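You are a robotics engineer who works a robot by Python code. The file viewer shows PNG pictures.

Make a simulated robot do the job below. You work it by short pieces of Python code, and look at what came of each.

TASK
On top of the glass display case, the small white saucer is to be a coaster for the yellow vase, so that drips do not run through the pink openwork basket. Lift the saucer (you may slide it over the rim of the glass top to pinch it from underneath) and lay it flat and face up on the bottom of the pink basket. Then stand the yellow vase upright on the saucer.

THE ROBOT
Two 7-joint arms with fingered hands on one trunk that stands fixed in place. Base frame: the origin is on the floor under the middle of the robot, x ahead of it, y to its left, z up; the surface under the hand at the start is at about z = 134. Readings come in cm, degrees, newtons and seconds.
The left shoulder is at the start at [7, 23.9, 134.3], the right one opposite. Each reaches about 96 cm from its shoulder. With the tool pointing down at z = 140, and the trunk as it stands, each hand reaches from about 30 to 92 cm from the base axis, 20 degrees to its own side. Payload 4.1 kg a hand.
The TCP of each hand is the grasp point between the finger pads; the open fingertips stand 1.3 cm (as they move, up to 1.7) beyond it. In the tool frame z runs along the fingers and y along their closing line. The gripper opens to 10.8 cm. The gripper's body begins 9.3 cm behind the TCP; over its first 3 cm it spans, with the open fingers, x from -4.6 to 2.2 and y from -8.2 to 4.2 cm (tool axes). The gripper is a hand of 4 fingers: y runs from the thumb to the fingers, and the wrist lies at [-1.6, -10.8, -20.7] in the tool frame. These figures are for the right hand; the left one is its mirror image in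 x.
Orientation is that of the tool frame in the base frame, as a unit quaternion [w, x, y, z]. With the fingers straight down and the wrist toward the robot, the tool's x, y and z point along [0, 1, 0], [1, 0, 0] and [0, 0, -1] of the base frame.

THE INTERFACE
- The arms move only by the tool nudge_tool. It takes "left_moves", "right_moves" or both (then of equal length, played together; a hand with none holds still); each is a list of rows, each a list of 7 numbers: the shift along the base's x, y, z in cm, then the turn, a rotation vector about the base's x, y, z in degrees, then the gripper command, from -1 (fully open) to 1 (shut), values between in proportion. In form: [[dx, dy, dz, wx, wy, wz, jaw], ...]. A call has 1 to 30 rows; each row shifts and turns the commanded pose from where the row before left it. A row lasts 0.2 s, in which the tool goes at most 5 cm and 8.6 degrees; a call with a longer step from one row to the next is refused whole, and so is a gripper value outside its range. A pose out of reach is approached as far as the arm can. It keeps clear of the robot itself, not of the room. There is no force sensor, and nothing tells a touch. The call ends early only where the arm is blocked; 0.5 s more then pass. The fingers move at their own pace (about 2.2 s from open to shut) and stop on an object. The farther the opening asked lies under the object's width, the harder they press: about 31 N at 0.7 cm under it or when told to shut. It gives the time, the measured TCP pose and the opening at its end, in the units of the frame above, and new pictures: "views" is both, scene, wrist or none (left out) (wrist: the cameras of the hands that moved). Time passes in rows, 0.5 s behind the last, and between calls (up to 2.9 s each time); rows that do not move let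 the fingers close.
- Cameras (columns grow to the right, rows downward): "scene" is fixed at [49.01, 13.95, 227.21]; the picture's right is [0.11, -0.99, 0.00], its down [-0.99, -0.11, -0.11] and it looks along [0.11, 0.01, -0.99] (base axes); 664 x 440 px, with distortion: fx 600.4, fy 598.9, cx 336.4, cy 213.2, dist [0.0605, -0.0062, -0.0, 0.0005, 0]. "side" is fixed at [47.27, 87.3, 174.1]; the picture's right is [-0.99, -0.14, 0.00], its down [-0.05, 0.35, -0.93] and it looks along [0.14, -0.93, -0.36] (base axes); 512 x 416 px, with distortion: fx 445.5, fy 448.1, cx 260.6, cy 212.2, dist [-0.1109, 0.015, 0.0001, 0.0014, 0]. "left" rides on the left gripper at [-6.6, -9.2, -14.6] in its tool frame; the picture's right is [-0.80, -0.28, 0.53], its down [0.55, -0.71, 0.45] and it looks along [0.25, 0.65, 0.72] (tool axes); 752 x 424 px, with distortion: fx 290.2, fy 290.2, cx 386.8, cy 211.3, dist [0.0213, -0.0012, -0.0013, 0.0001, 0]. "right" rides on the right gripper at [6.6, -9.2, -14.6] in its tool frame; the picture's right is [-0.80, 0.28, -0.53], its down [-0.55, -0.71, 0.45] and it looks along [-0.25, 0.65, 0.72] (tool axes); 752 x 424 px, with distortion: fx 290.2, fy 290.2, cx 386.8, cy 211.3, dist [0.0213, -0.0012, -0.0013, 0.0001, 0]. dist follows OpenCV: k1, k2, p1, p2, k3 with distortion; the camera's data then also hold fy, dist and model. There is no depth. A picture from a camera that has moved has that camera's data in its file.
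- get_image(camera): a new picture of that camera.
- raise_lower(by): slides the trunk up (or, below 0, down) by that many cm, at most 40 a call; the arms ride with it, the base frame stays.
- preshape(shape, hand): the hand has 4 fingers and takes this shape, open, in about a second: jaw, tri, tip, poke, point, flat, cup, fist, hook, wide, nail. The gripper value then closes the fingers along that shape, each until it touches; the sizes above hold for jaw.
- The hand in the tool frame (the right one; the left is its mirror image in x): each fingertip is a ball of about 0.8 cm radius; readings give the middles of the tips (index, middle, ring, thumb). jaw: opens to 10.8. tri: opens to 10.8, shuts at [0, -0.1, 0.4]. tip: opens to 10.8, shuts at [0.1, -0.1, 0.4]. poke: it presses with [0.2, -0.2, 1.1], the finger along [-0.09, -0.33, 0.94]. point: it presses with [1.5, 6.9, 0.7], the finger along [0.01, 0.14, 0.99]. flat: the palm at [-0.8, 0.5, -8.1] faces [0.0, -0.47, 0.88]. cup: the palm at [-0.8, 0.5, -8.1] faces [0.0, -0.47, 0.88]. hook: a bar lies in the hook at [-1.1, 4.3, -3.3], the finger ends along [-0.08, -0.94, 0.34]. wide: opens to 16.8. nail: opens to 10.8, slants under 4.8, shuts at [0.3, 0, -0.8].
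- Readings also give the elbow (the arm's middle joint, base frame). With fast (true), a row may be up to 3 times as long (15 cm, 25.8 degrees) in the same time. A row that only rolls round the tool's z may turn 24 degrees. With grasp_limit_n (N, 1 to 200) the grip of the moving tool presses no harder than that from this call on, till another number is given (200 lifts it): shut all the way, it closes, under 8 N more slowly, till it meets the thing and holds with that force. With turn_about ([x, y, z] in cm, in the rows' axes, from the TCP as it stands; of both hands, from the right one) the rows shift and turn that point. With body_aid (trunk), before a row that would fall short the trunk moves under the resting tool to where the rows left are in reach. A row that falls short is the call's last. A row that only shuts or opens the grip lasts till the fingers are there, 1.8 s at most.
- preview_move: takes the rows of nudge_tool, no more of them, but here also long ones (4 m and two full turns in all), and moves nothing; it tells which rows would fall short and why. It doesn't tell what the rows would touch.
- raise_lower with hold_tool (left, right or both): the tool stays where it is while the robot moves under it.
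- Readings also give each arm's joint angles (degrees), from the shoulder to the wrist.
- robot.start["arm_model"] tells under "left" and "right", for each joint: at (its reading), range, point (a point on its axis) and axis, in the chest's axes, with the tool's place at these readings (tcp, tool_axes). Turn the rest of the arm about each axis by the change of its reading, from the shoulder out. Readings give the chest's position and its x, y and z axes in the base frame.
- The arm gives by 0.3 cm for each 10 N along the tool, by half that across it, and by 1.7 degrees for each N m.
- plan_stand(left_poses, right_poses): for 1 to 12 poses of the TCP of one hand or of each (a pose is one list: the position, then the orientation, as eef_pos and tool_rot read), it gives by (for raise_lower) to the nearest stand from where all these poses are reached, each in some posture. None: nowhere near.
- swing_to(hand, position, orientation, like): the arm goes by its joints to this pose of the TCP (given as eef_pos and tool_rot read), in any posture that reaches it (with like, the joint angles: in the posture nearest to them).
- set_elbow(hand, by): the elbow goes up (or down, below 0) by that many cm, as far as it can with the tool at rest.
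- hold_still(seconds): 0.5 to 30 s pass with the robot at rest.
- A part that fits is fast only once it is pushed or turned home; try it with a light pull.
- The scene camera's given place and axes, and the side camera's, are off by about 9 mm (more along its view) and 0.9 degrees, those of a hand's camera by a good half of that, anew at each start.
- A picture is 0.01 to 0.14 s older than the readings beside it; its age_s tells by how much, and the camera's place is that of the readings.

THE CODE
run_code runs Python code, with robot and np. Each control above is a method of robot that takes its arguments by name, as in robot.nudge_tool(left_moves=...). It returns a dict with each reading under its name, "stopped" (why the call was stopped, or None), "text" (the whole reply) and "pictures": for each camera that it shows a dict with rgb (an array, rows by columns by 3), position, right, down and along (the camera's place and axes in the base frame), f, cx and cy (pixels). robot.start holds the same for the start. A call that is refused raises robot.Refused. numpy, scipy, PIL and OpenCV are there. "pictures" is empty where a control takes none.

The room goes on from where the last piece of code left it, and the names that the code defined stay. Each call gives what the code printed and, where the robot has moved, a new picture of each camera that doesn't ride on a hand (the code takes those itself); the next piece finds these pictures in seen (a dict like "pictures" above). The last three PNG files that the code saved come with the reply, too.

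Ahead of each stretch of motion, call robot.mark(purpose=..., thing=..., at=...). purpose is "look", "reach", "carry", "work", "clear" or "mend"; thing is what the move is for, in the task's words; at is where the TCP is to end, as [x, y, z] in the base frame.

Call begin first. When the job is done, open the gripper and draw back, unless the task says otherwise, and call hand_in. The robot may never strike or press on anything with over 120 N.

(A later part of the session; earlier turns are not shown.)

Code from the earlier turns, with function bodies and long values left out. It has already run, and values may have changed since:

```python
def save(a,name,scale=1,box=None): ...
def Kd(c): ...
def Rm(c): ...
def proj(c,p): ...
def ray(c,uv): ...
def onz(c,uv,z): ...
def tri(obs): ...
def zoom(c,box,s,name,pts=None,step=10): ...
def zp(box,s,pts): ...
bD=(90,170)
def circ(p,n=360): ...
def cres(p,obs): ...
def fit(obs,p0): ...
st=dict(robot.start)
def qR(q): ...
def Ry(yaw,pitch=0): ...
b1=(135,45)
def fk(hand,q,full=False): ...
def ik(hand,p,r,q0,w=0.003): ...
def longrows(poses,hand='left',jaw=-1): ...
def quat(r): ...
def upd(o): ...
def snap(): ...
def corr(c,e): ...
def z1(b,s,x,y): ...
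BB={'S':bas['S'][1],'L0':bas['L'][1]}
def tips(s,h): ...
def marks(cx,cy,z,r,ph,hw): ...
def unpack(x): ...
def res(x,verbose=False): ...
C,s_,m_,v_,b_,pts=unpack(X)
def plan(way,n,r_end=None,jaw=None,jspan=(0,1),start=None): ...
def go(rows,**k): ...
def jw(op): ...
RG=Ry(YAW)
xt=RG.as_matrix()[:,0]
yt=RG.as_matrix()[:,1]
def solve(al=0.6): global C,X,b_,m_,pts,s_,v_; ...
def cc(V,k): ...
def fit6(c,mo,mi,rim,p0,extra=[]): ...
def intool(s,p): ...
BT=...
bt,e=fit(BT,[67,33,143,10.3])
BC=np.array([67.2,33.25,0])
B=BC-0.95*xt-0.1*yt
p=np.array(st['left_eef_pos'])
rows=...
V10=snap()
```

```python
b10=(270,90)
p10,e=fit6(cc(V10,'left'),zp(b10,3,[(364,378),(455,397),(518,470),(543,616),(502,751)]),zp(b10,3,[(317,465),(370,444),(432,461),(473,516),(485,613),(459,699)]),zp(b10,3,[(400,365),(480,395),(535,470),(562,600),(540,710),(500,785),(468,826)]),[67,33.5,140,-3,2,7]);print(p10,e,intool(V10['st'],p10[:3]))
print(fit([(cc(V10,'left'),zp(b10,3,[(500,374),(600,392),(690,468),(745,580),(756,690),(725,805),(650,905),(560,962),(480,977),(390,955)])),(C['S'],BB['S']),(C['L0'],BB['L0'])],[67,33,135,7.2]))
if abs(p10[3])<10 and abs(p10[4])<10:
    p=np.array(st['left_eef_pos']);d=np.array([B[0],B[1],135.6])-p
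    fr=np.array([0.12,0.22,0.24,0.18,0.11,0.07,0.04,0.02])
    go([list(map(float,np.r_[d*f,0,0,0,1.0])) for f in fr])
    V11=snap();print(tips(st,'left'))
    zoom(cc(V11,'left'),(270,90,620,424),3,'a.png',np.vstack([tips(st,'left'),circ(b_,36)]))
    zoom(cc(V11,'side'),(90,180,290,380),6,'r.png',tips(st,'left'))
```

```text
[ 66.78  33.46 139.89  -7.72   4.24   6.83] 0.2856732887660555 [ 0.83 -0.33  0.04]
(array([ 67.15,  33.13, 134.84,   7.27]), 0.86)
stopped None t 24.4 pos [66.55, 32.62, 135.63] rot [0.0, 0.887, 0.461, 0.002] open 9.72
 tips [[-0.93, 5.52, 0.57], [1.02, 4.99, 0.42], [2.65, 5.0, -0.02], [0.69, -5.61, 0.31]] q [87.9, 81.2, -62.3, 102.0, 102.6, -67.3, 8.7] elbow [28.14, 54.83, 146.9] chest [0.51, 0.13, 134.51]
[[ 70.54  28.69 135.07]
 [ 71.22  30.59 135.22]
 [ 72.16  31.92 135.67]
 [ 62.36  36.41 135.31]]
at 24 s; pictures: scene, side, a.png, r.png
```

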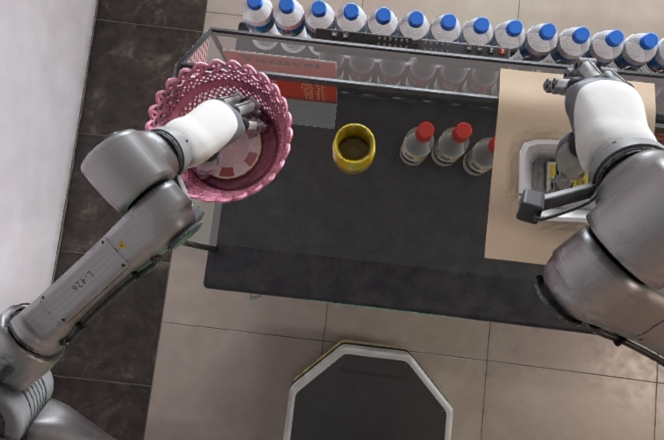

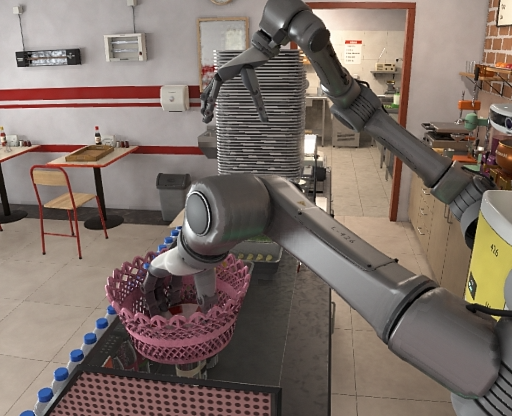

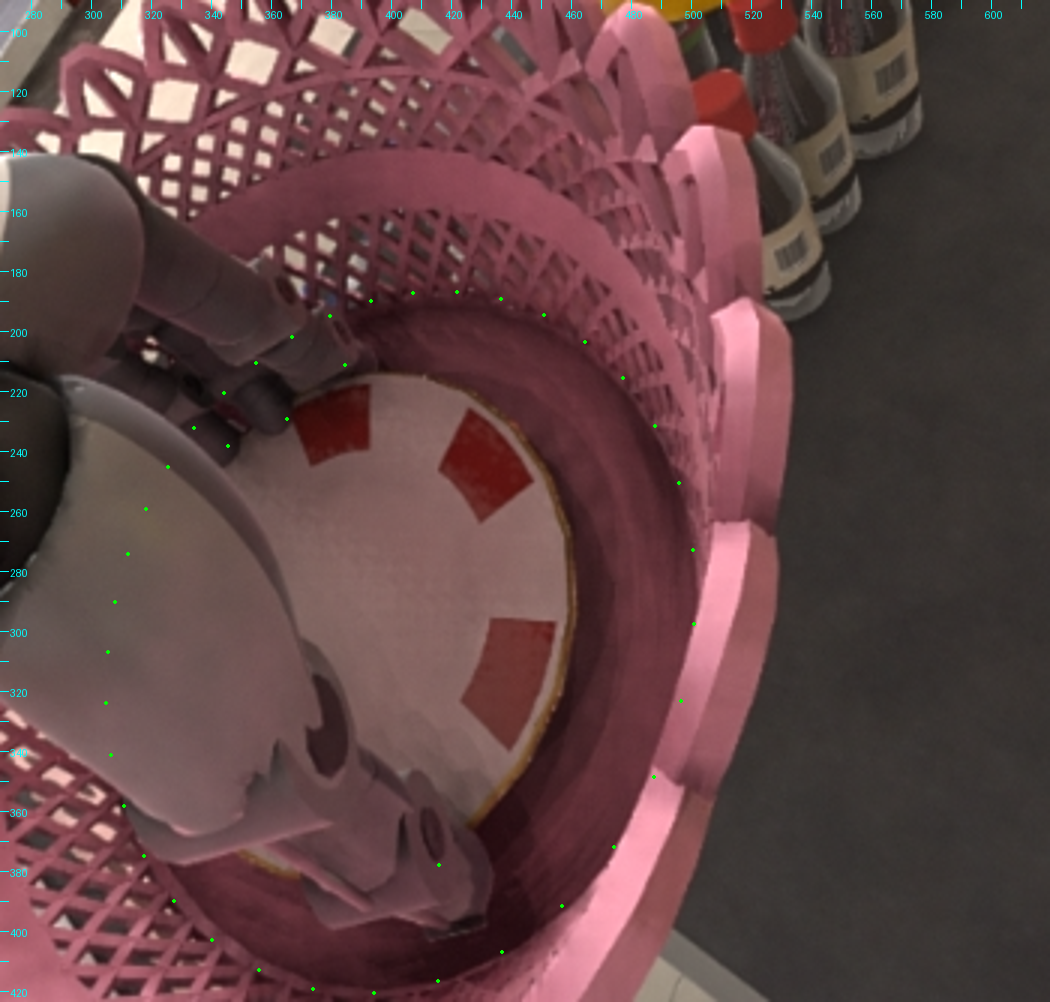

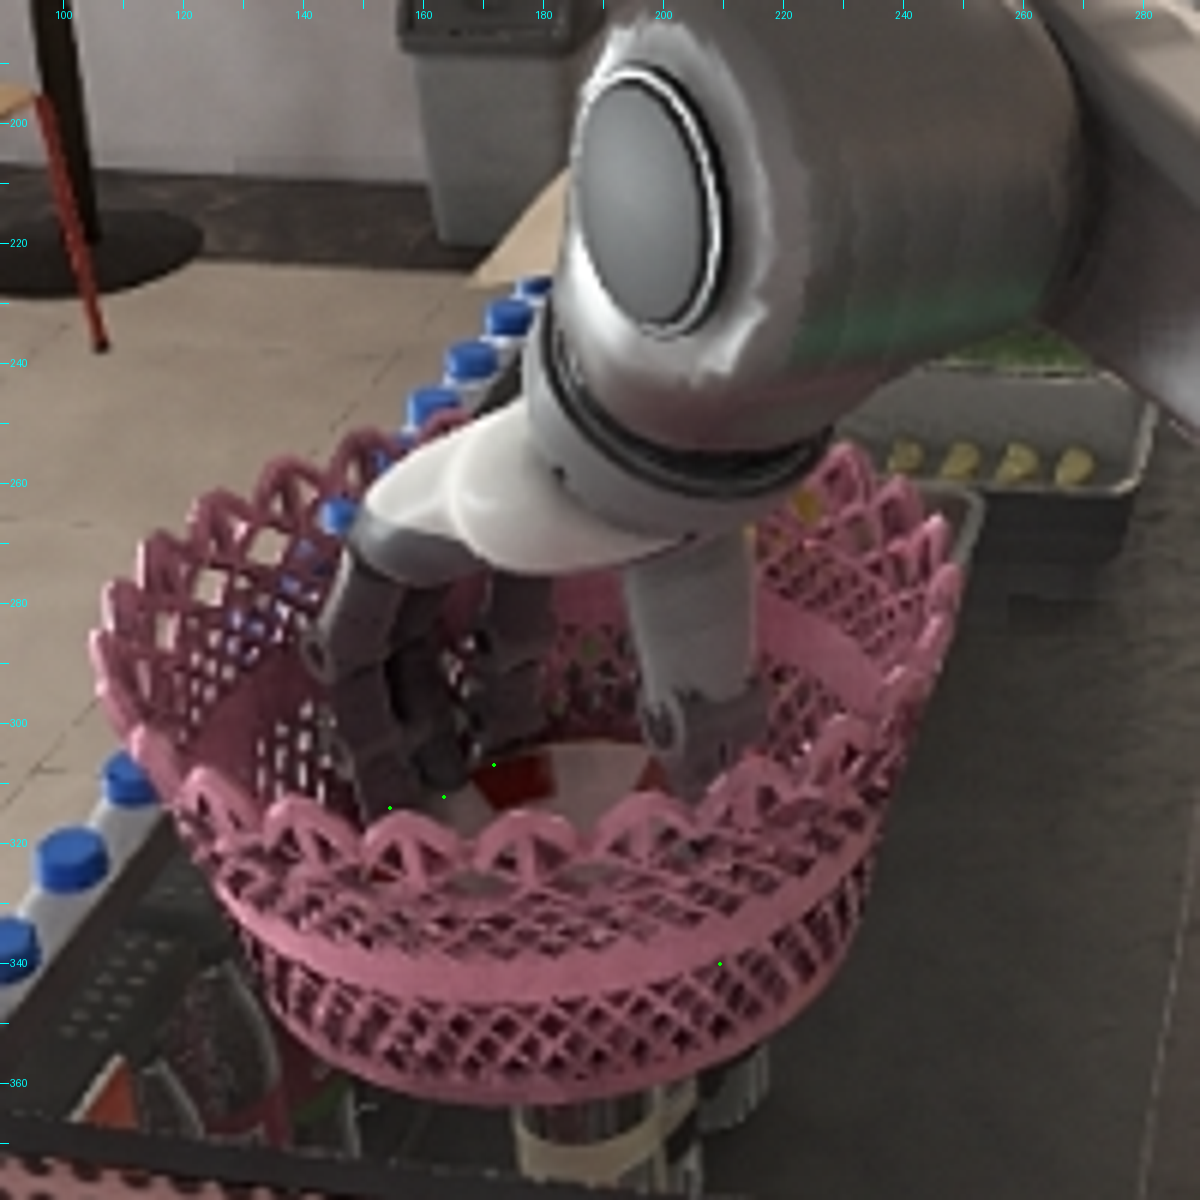

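```python
p11,e=fit6(cc(V11,'left'),zp(b10,3,[(370,383),(470,408),(534,481),(555,622),(511,751)]),zp(b10,3,[(311,467),(370,447),(438,469),(481,524),(491,617),(461,702)]),zp(b10,3,[(400,372),(480,395),(548,470),(577,600),(555,710),(510,785),(470,828),(280,873)]),[67,33.5,135.6,0,0,7]);print(p11,e,intool(V11['st'],p11[:3]))
```

```text
[ 66.81  33.53 135.75  -0.19  -2.08   6.99] 0.2657334953661965 [ 0.9  -0.31 -0.11]
at 24 s; pictures: none, as the robot has not moved
```

```python
robot.mark(purpose='clear',thing='small white saucer',at=[B[0],B[1],147])
go([[0,0,0.05,0,0,0,jw(11.0)],[0,0,0,0,0,0,jw(11.0)],[0,0,0,0,0,0,jw(11.0)]])
V12=snap();print(tips(st,'left'))
q=tips(st,'left')-p11[:3];print(np.c_[np.hypot(q[:,0],q[:,1]),q[:,2]])
zoom(cc(V12,'left'),(270,90,620,424),3,'a.png',np.vstack([tips(st,'left'),circ(b_,36)]))
zoom(cc(V12,'side'),(90,180,290,380),6,'r.png',tips(st,'left'))
```

```text
stopped None t 26.5 pos [66.59, 32.59, 135.59] rot [0.0, 0.887, 0.461, 0.003] open 10.29
 tips [[-0.81, 5.69, 0.45], [0.91, 6.13, 0.41], [2.72, 6.36, -0.13], [0.68, -6.03, 0.18]] q [87.8, 81.2, -62.3, 102.1, 102.5, -67.2, 8.8] elbow [28.44, 54.47, 146.97] chest [0.51, 0.13, 134.51]
[[ 70.78  28.66 135.15]
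 [ 72.13  29.81 135.2 ]
 [ 73.36  31.16 135.75]
 [ 62.05  36.61 135.4 ]]
[[ 6.29 -0.59]
 [ 6.49 -0.54]
 [ 6.96  0.01]
 [ 5.67 -0.35]]
at 27 s; pictures: scene, side, a.png, r.png
```

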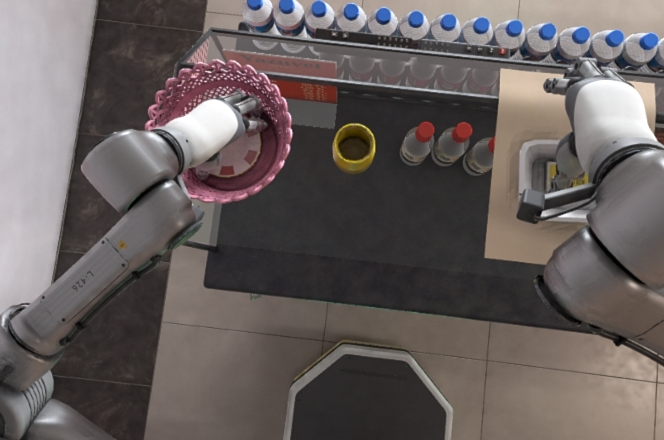

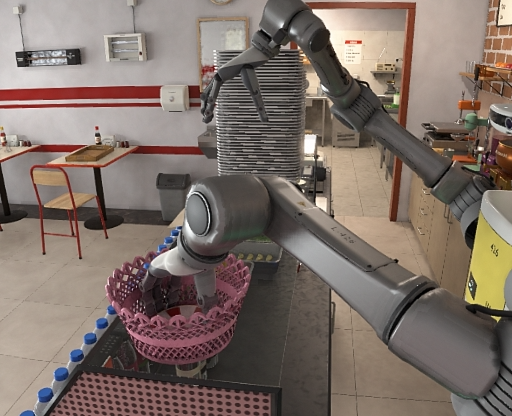

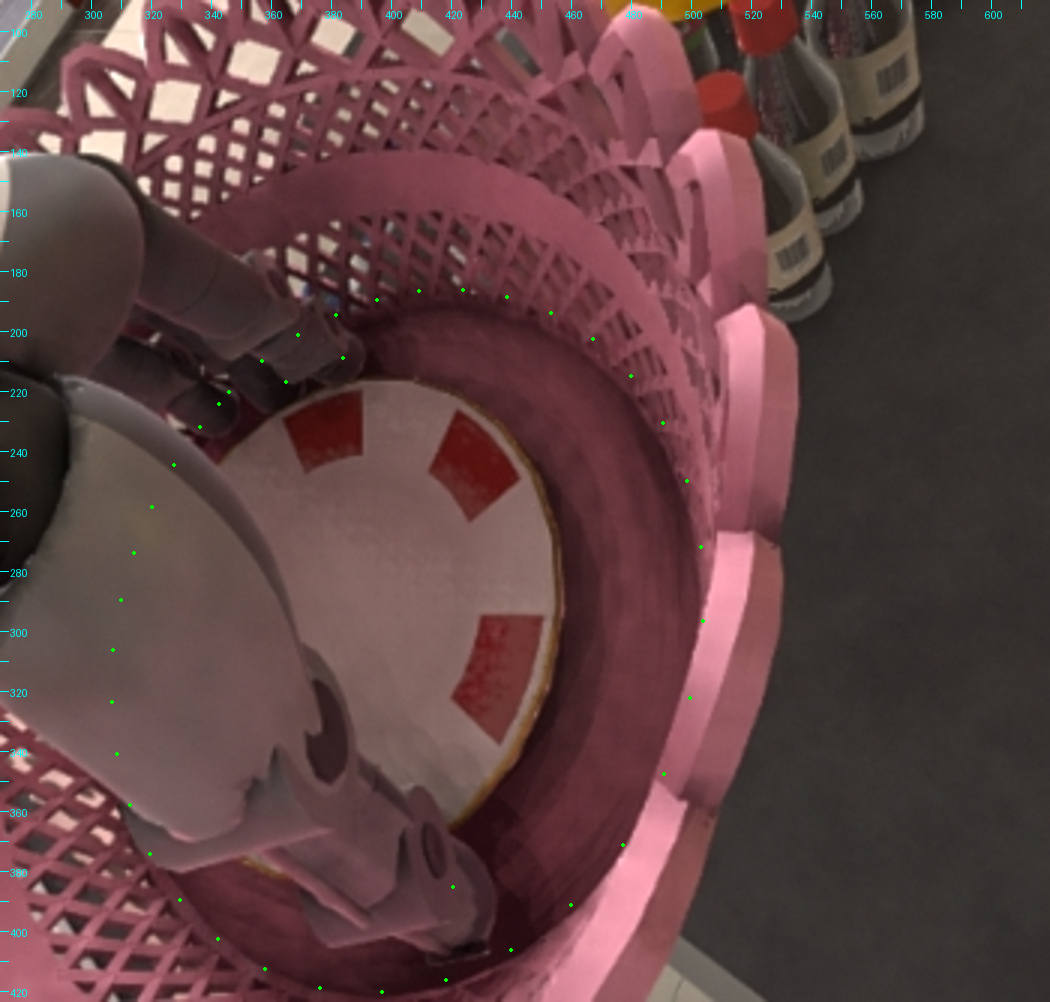

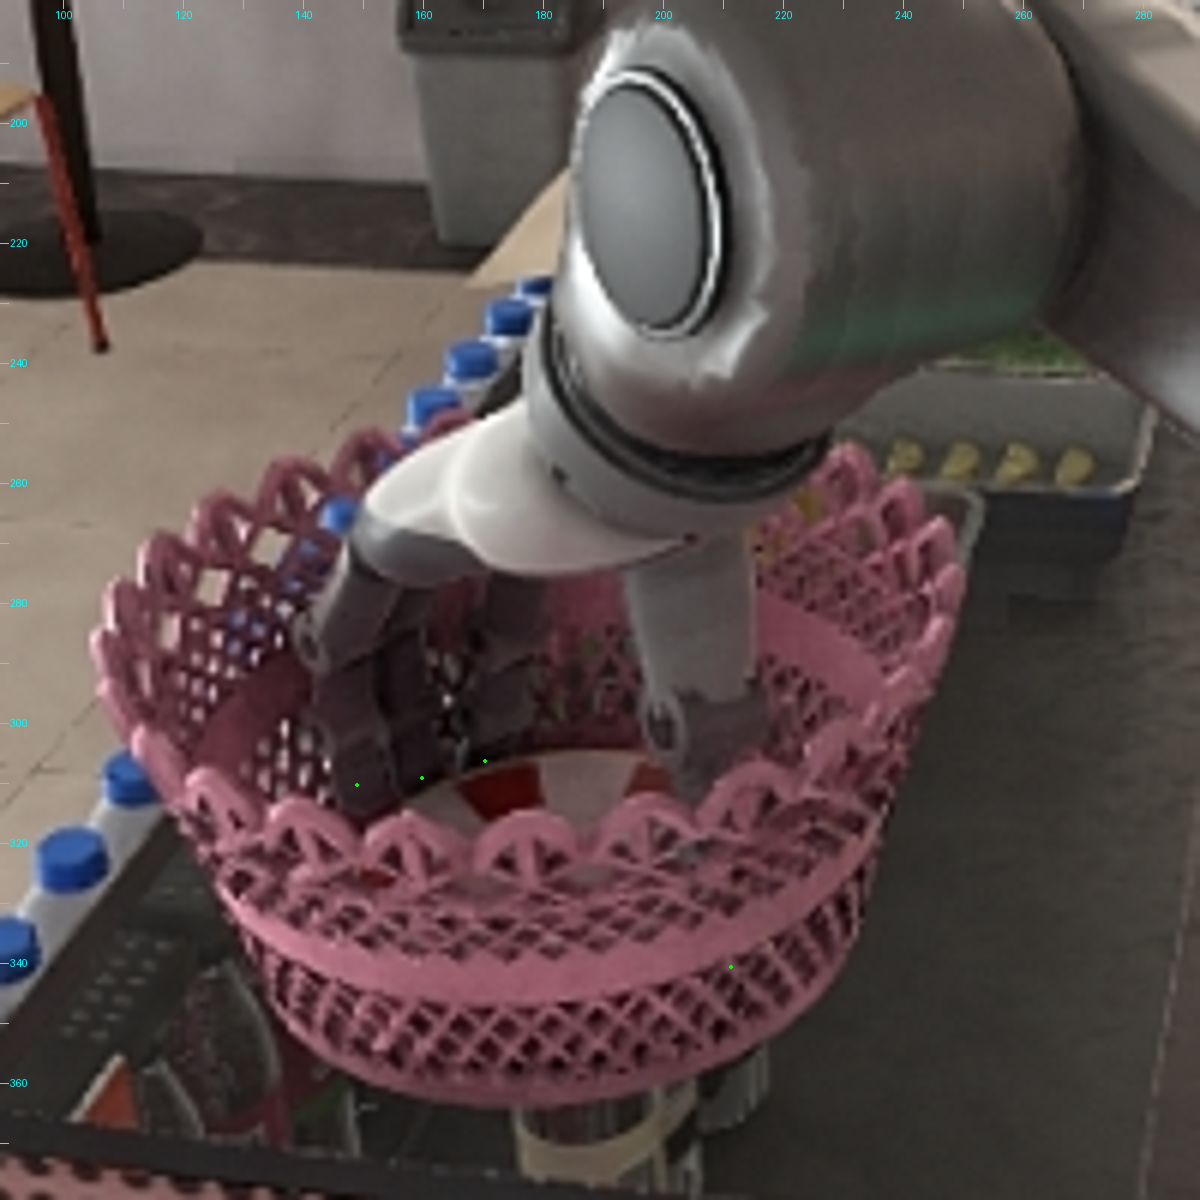

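```python
go([[0,0,dz,0,0,0,jw(11.0)] for dz in (0.2,0.3,0.4,0.5,0.5)])
V13=snap();print(tips(st,'left'))
zoom(cc(V13,'left'),(270,90,620,424),3,'a.png',np.vstack([tips(st,'left'),circ(b_,36),circ([66.81,33.53,135.7,5.2],36)]))
zoom(cc(V13,'side'),(90,180,290,380),6,'r.png',tips(st,'left'))
```

```text
stopped None t 28.1 pos [66.57, 32.65, 137.47] rot [-0.001, 0.887, 0.461, 0.001] open 11.01
 tips [[-0.76, 6.16, 0.27], [1.01, 6.28, 0.34], [2.72, 6.36, -0.13], [0.75, -6.26, 0.19]] q [89.5, 80.6, -61.4, 100.3, 103.5, -69.8, 8.4] elbow [28.87, 54.66, 147.49] chest [0.54, 0.14, 134.51]
[[ 71.17  28.49 137.19]
 [ 72.29  29.87 137.13]
 [ 73.34  31.22 137.6 ]
 [ 61.88  36.86 137.29]]
at 28 s; pictures: scene, side, a.png, r.png
```

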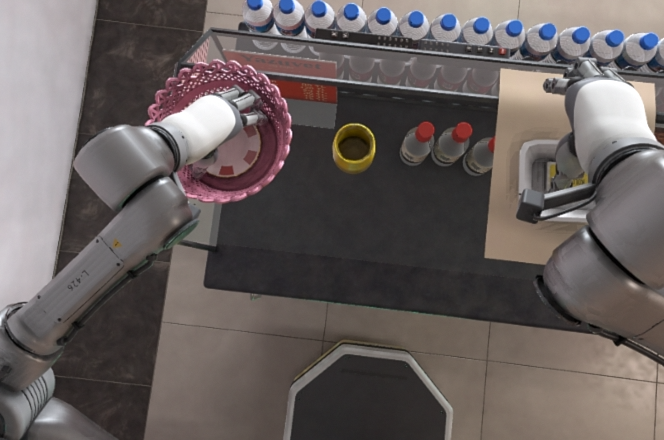

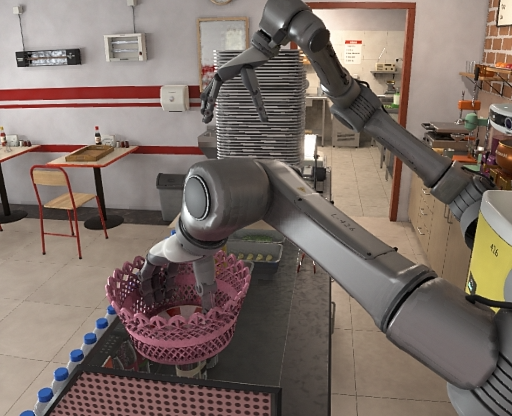

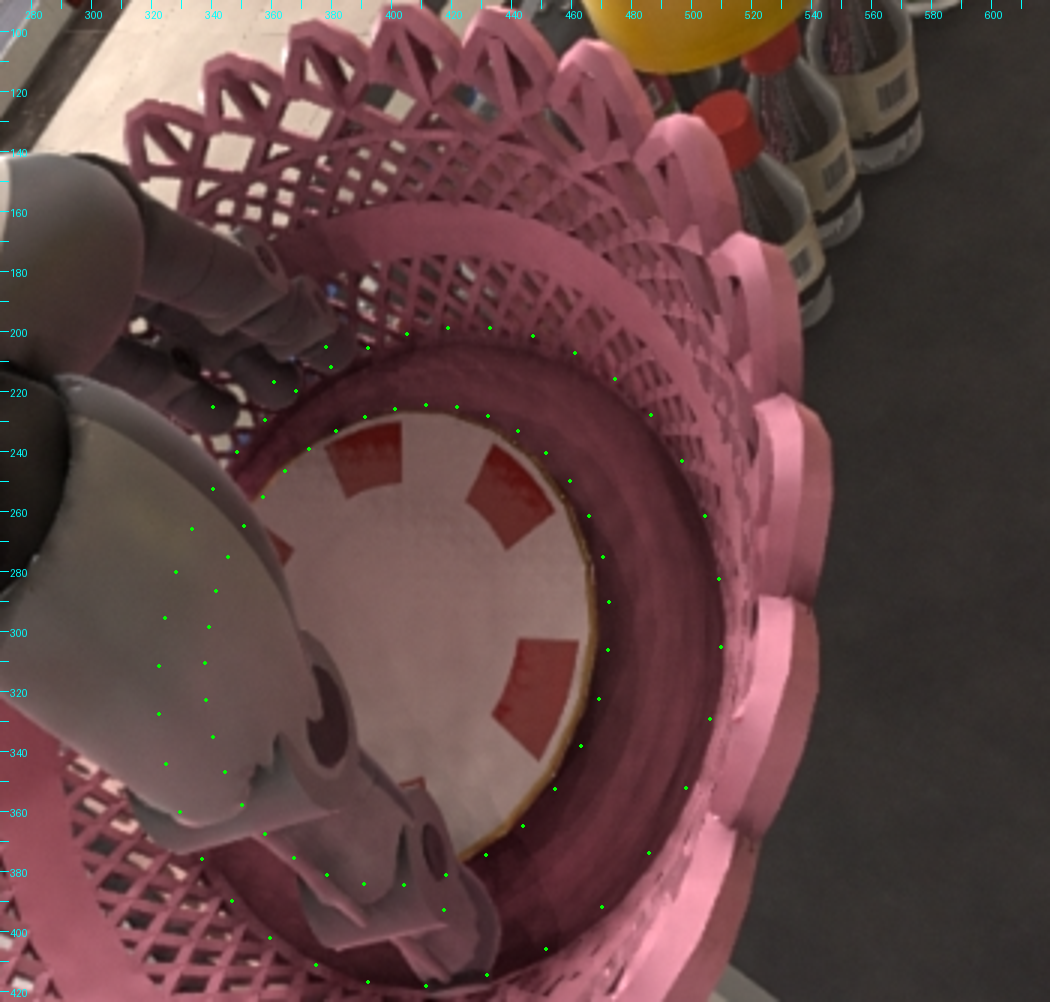

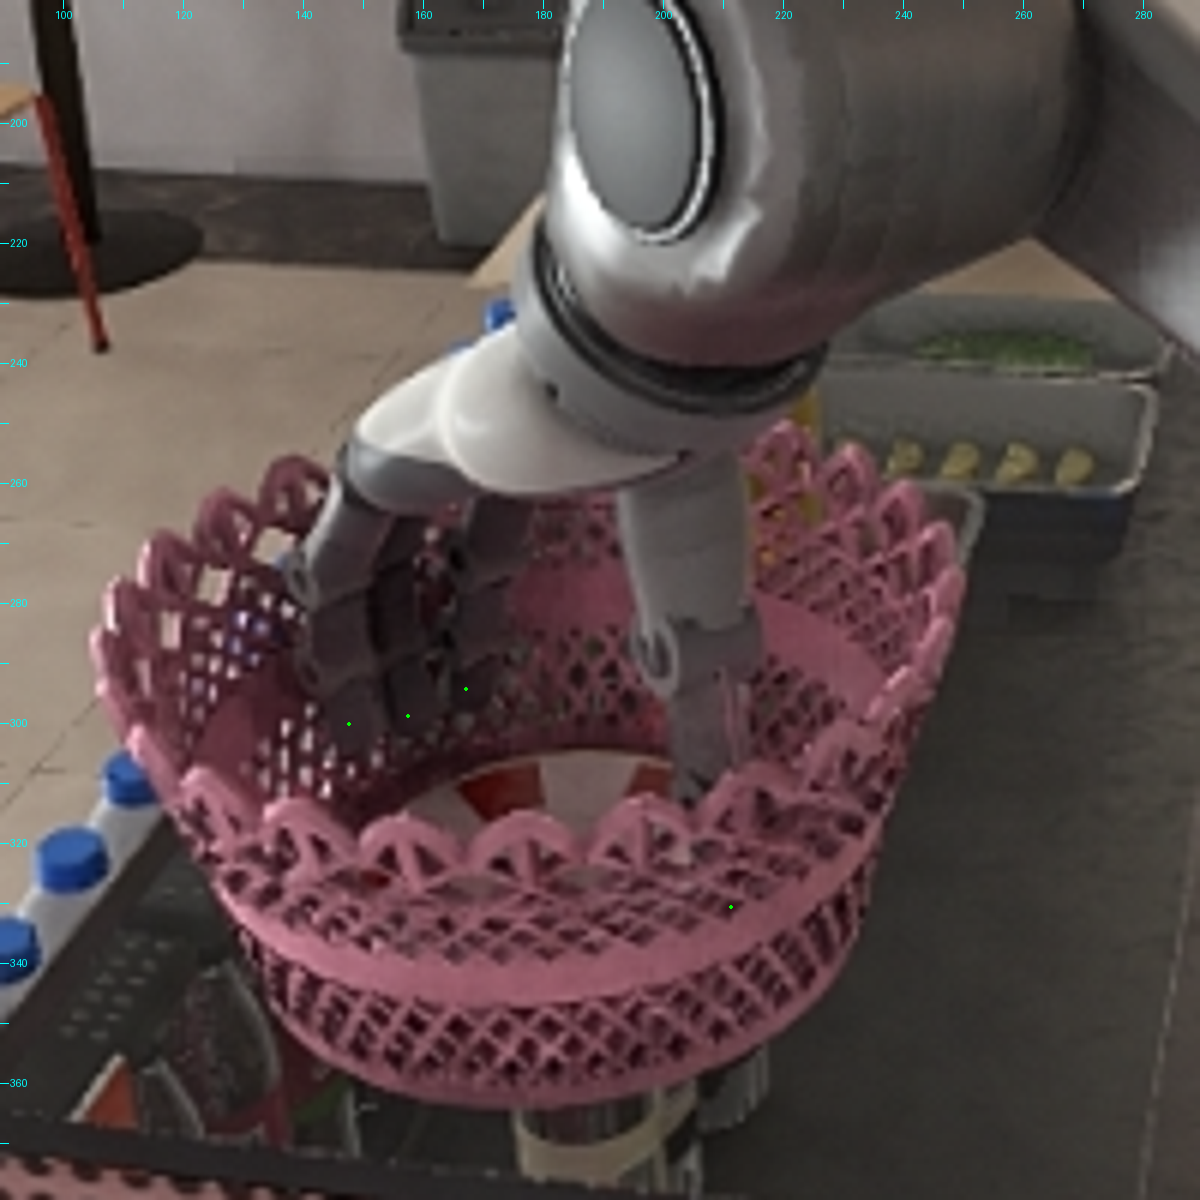

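```python
p13,e=fit6(cc(V13,'left'),zp(b10,3,[(324,449),(402,421),(492,444),(555,511),(579,641),(539,761)]),zp(b10,3,[(348,500),(402,482),(466,499),(506,551),(519,638),(490,715)]),zp(b10,3,[(420,410),(500,432),(570,505),(598,620),(578,720),(535,805),(465,860),(260,490)]),[67,33.5,135.6,0,0,7]);print('saucer',p13,e)
VC=np.array([67.87,14.35,0]);GV=VC-0.5*xt
robot.mark(purpose='reach',thing='yellow vase',at=[GV[0],GV[1],138.7])
p=np.array(st['left_eef_pos'])
rows=plan([[p[0],p[1]-0.2,142.5],[66.7,30.5,146.3],[67.0,24,147.2],[67.4,16.5,146.2],[GV[0],GV[1]+0.2,142.8],[GV[0],GV[1],138.7]],17,RG)
print(np.round(p+np.cumsum(np.array(rows)[:,:3],0),1))
t=robot.preview_move(left_moves=rows)['text'];print(t)
if 'every row' in t:
    go(rows)
    V14=snap();print(tips(st,'left'))
    zoom(cc(V14,'left'),(270,90,620,424),3,'a.png',np.vstack([tips(st,'left'),circ(v_,36)]))
    zoom(cc(V14,'side'),(130,150,290,330),6,'r.png',tips(st,'left'))
```

```text
saucer [ 66.98  33.71 135.74   0.76   0.26   8.36] 0.3329185904340296
[[ 66.6  32.6 138.1]
 [ 66.6  32.6 139.3]
 [ 66.6  32.6 140.7]
 [ 66.6  32.4 142.5]
 [ 66.6  31.8 144.8]
 [ 66.7  30.4 146.3]
 [ 66.8  28.2 146.9]
 [ 66.9  25.4 147.2]
 [ 67.1  22.7 147.2]
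 [ 67.2  19.9 146.9]
 [ 67.3  17.5 146.5]
 [ 67.5  15.7 145.7]
 [ 67.6  14.4 143.7]
 [ 67.6  14.1 142. ]
 [ 67.6  14.  140.5]
 [ 67.6  13.9 139.4]
 [ 67.6  13.9 138.7]]
every row is in reach
left fingertips at the last pose, as now bent (base frame): [[72.2, 9.6, 138.5], [73.4, 11.0, 138.4], [74.3, 12.4, 138.9], [62.9, 18.1, 138.7]]
stopped None t 31.9 pos [67.53, 13.85, 138.73] rot [-0.002, 0.887, 0.462, 0.001] open 11.1
 tips [[-0.76, 6.16, 0.27], [1.01, 6.28, 0.34], [2.72, 6.36, -0.13], [0.78, -6.25, 0.08]] q [98.6, 63.1, -65.8, 103.3, 93.4, -70.4, 31.1] elbow [37.33, 46.12, 149.72] chest [0.78, 0.08, 134.18]
[[ 72.14   9.7  138.44]
 [ 73.25  11.08 138.38]
 [ 74.3   12.43 138.85]
 [ 62.86  18.07 138.67]]
at 32 s; pictures: scene, side, a.png, r.png
```

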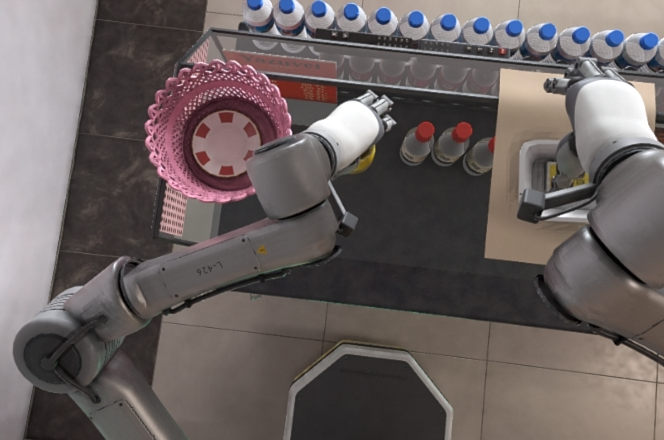

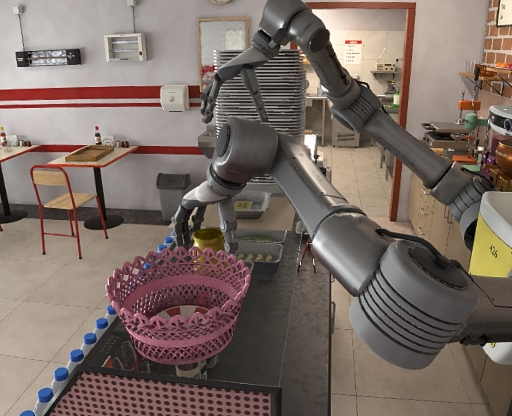

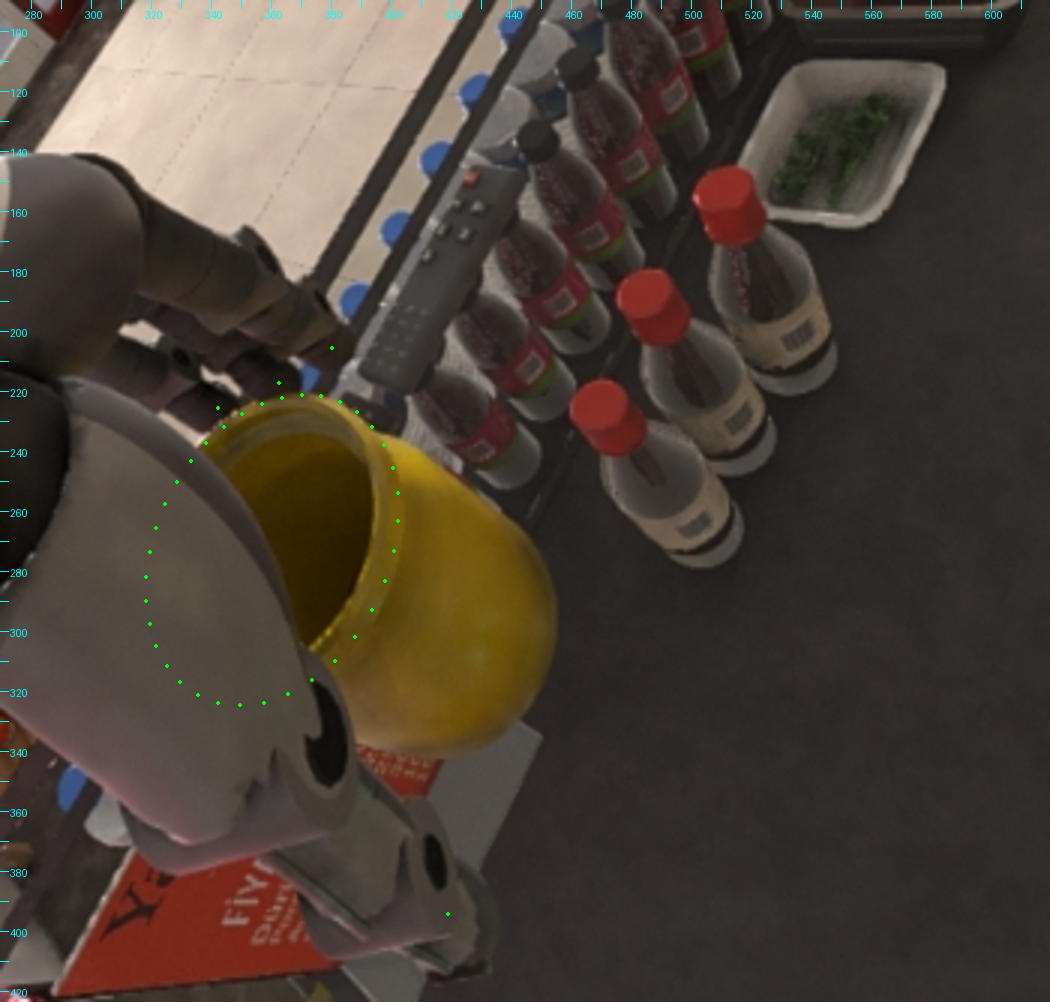

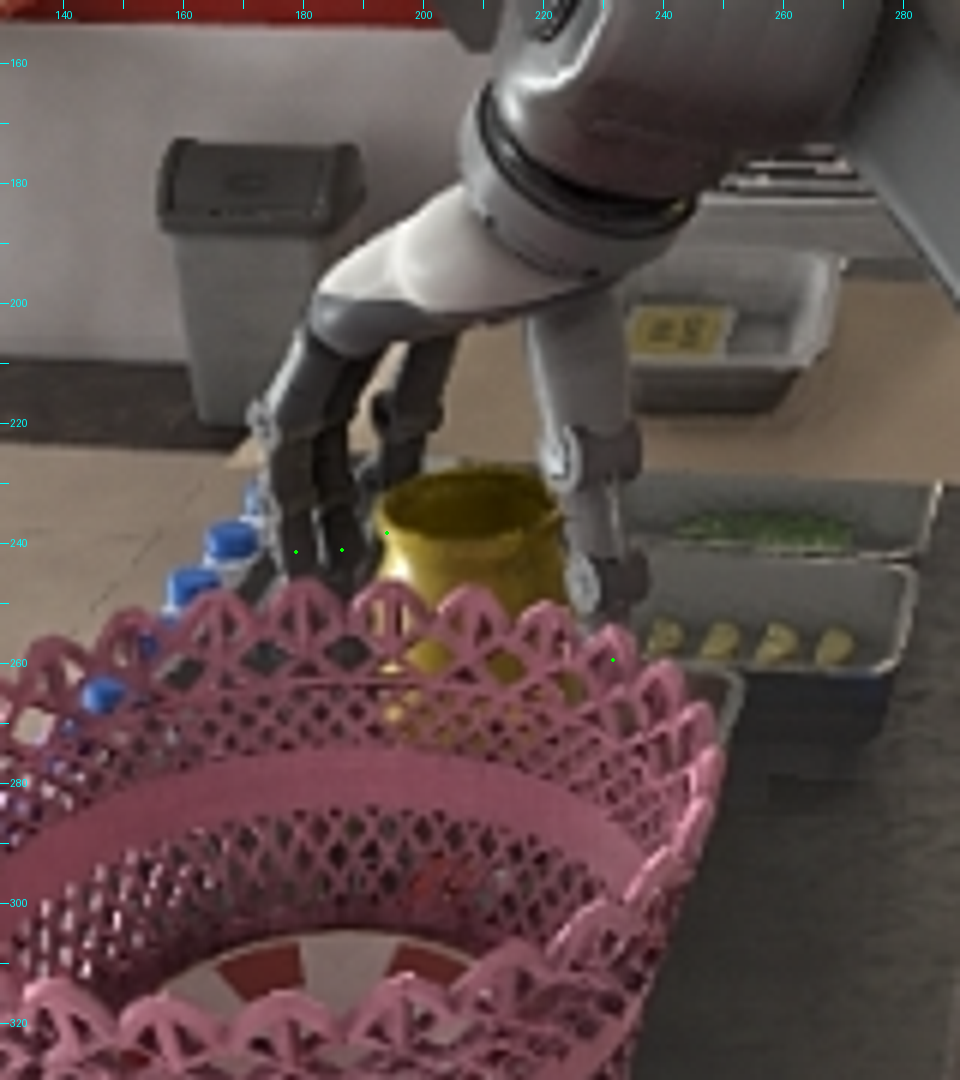

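```python
go([[0,0,0,0,0,0,1.0]],grasp_limit_n=7.8)
V15=snap();print(tips(st,'left'))
zoom(cc(V15,'left'),(300,170,500,424),4,'a.png',np.vstack([tips(st,'left'),circ(v_,36)]))
zoom(cc(V15,'side'),(150,180,270,290),8,'r.png',tips(st,'left'))
zoom(cc(V15,'scene'),(170,85,290,200),8,'l.png',circ(np.r_[p13[:3],5.2],36))
```

```text
stopped None t 34.4 pos [67.68, 13.81, 138.68] rot [-0.003, 0.887, 0.461, 0.002] open 5.6
 tips [[-0.91, 3.29, 0.38], [1.11, 3.65, 0.43], [2.73, 3.07, -0.04], [0.34, -3.74, 0.27]] q [98.6, 63.0, -65.8, 103.1, 93.4, -70.4, 30.9] elbow [37.2, 45.87, 149.56] chest [0.77, 0.07, 134.18]
[[ 69.85  11.18 138.28]
 [ 71.31  12.62 138.24]
 [ 71.76  14.28 138.73]
 [ 64.81  16.24 138.43]]
at 34 s; pictures: scene, side, a.png, r.png, l.png
```

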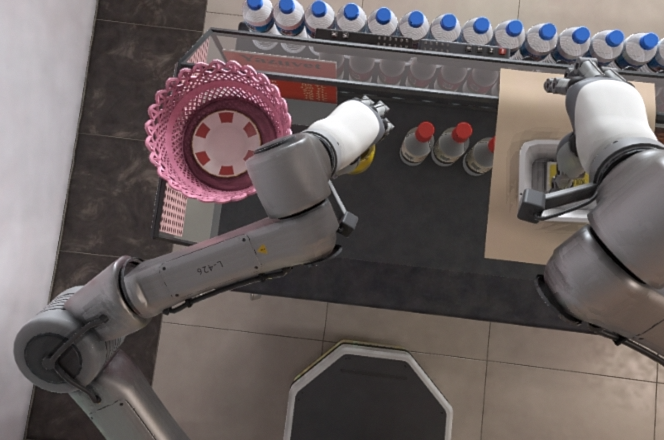

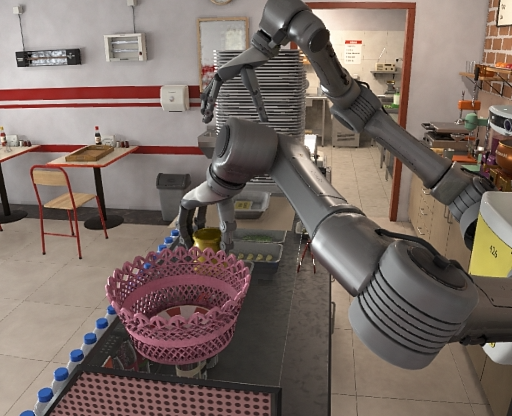

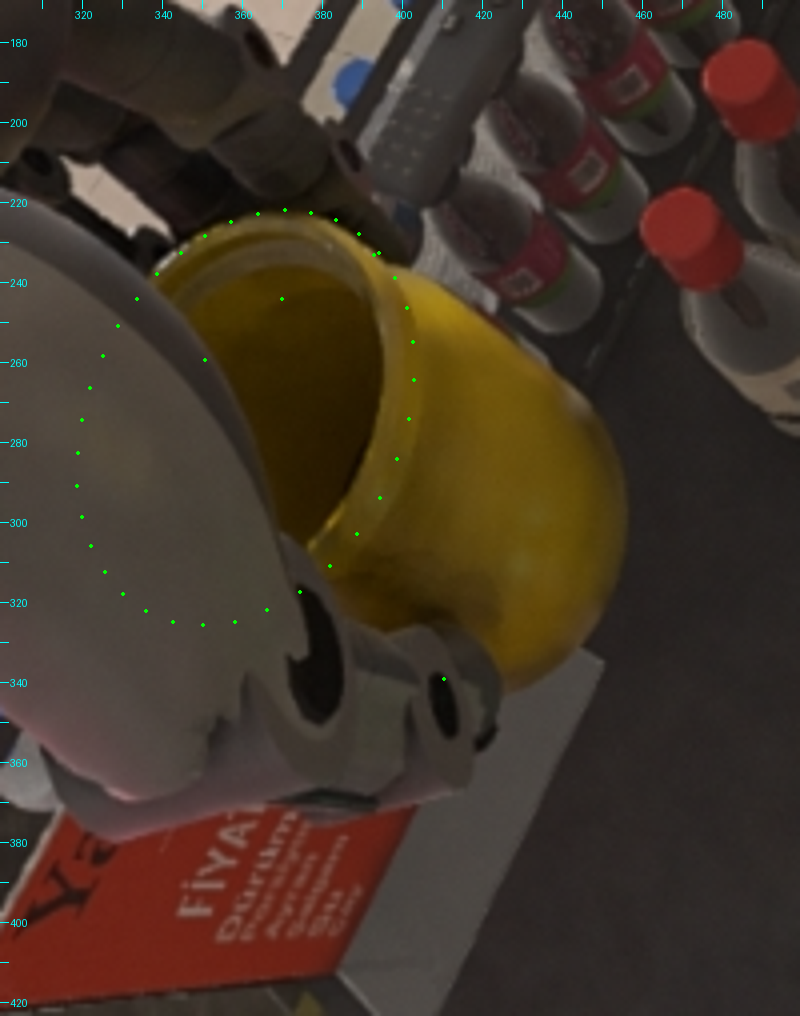

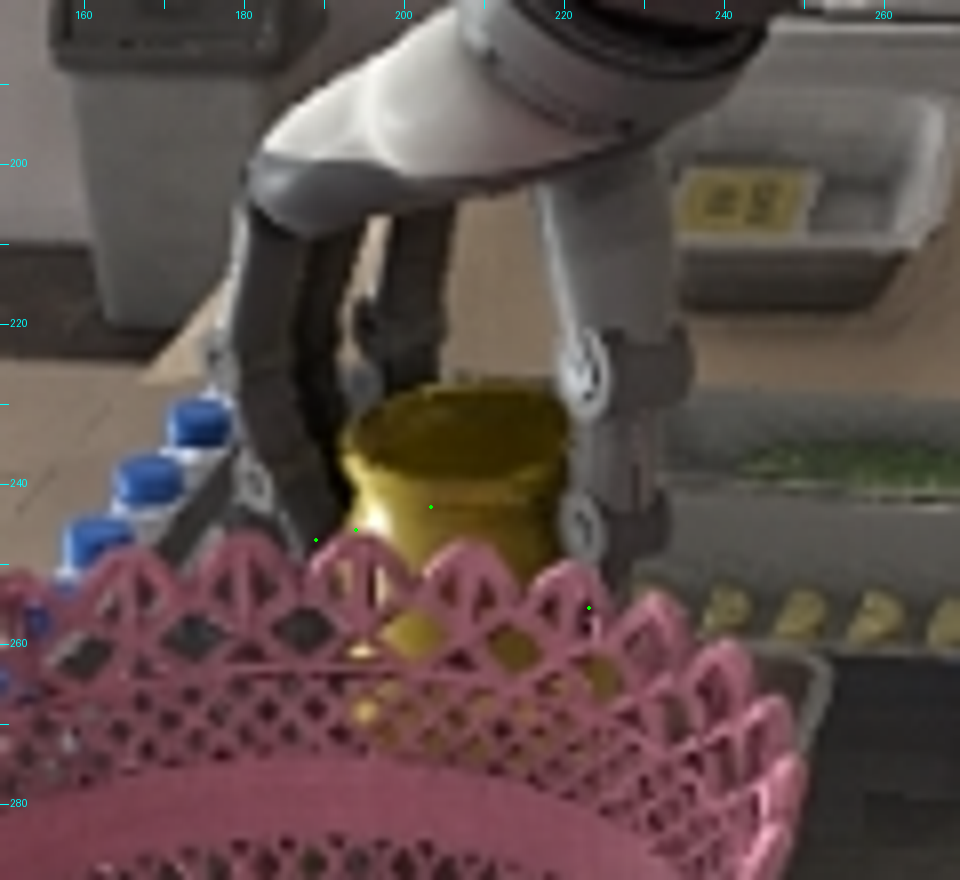

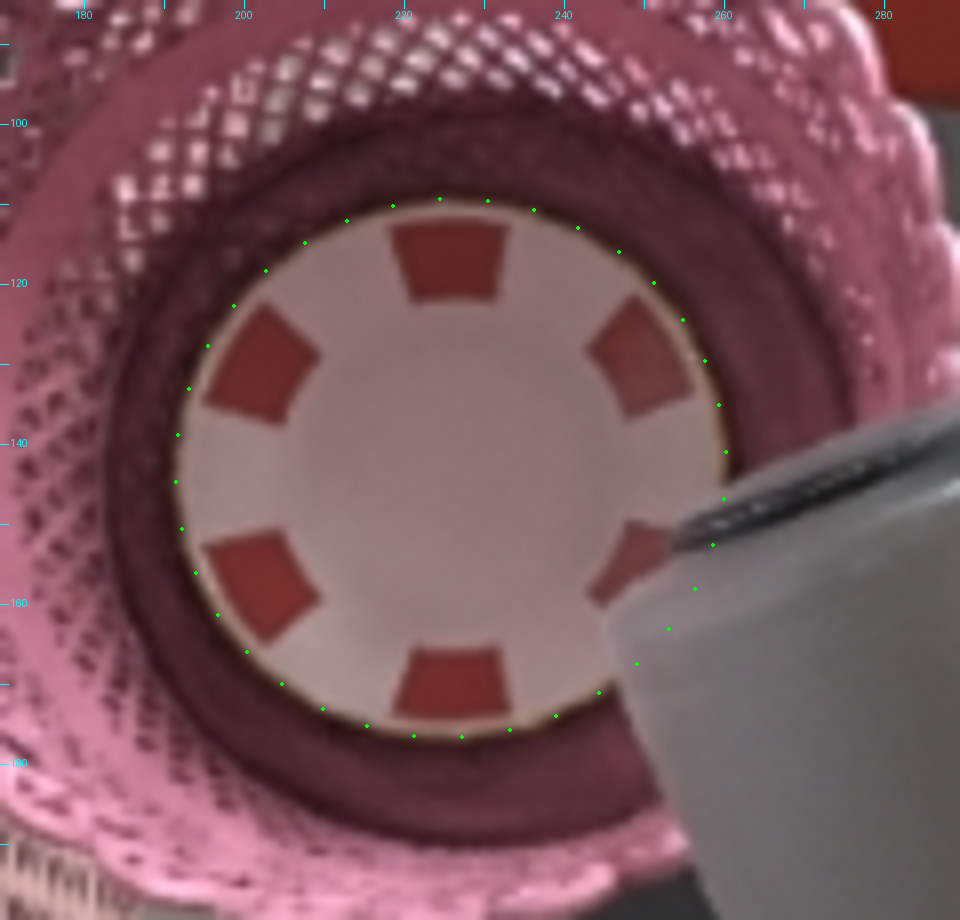

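```python
off=intool(st,[67.87,14.35,134.0]);print('vase base in tool',off)
T=np.array([66.95,33.69,0])-off[0]*xt-off[1]*yt
robot.mark(purpose='carry',thing='yellow vase',at=[T[0],T[1],139.5])
go([[0,0,dz,0,0,0,1.0] for dz in (0.3,0.6,1.0,1.2,1.0)],grasp_limit_n=12)
V16=snap();print(tips(st,'left'))
o15=intool(V15['st'],circ(v_,36))
def fromtool(s,q): return np.array(s['left_eef_pos'])+qR(s['left_tool_rot']).apply(q)
zoom(cc(V16,'left'),(300,170,500,424),4,'a.png',np.vstack([tips(st,'left'),fromtool(st,o15)]))
zoom(cc(V16,'side'),(150,170,270,280),8,'r.png',fromtool(st,o15))
```

```text
vase base in tool [ 0.52 -0.14  4.68]
stopped None t 35.9 pos [67.57, 13.76, 142.91] rot [-0.002, 0.887, 0.461, 0.001] open 5.06
 tips [[-0.84, 3.1, 0.43], [1.05, 3.35, 0.45], [2.83, 2.77, -0.07], [0.29, -3.67, 0.34]] q [101.9, 61.9, -63.9, 98.6, 96.5, -74.4, 28.7] elbow [37.06, 44.8, 151.18] chest [0.78, 0.06, 134.18]
[[ 69.62  11.29 142.47]
 [ 70.91  12.7  142.46]
 [ 71.46  14.48 142.98]
 [ 64.73  16.11 142.58]]
at 36 s; pictures: scene, side, a.png, r.png
```

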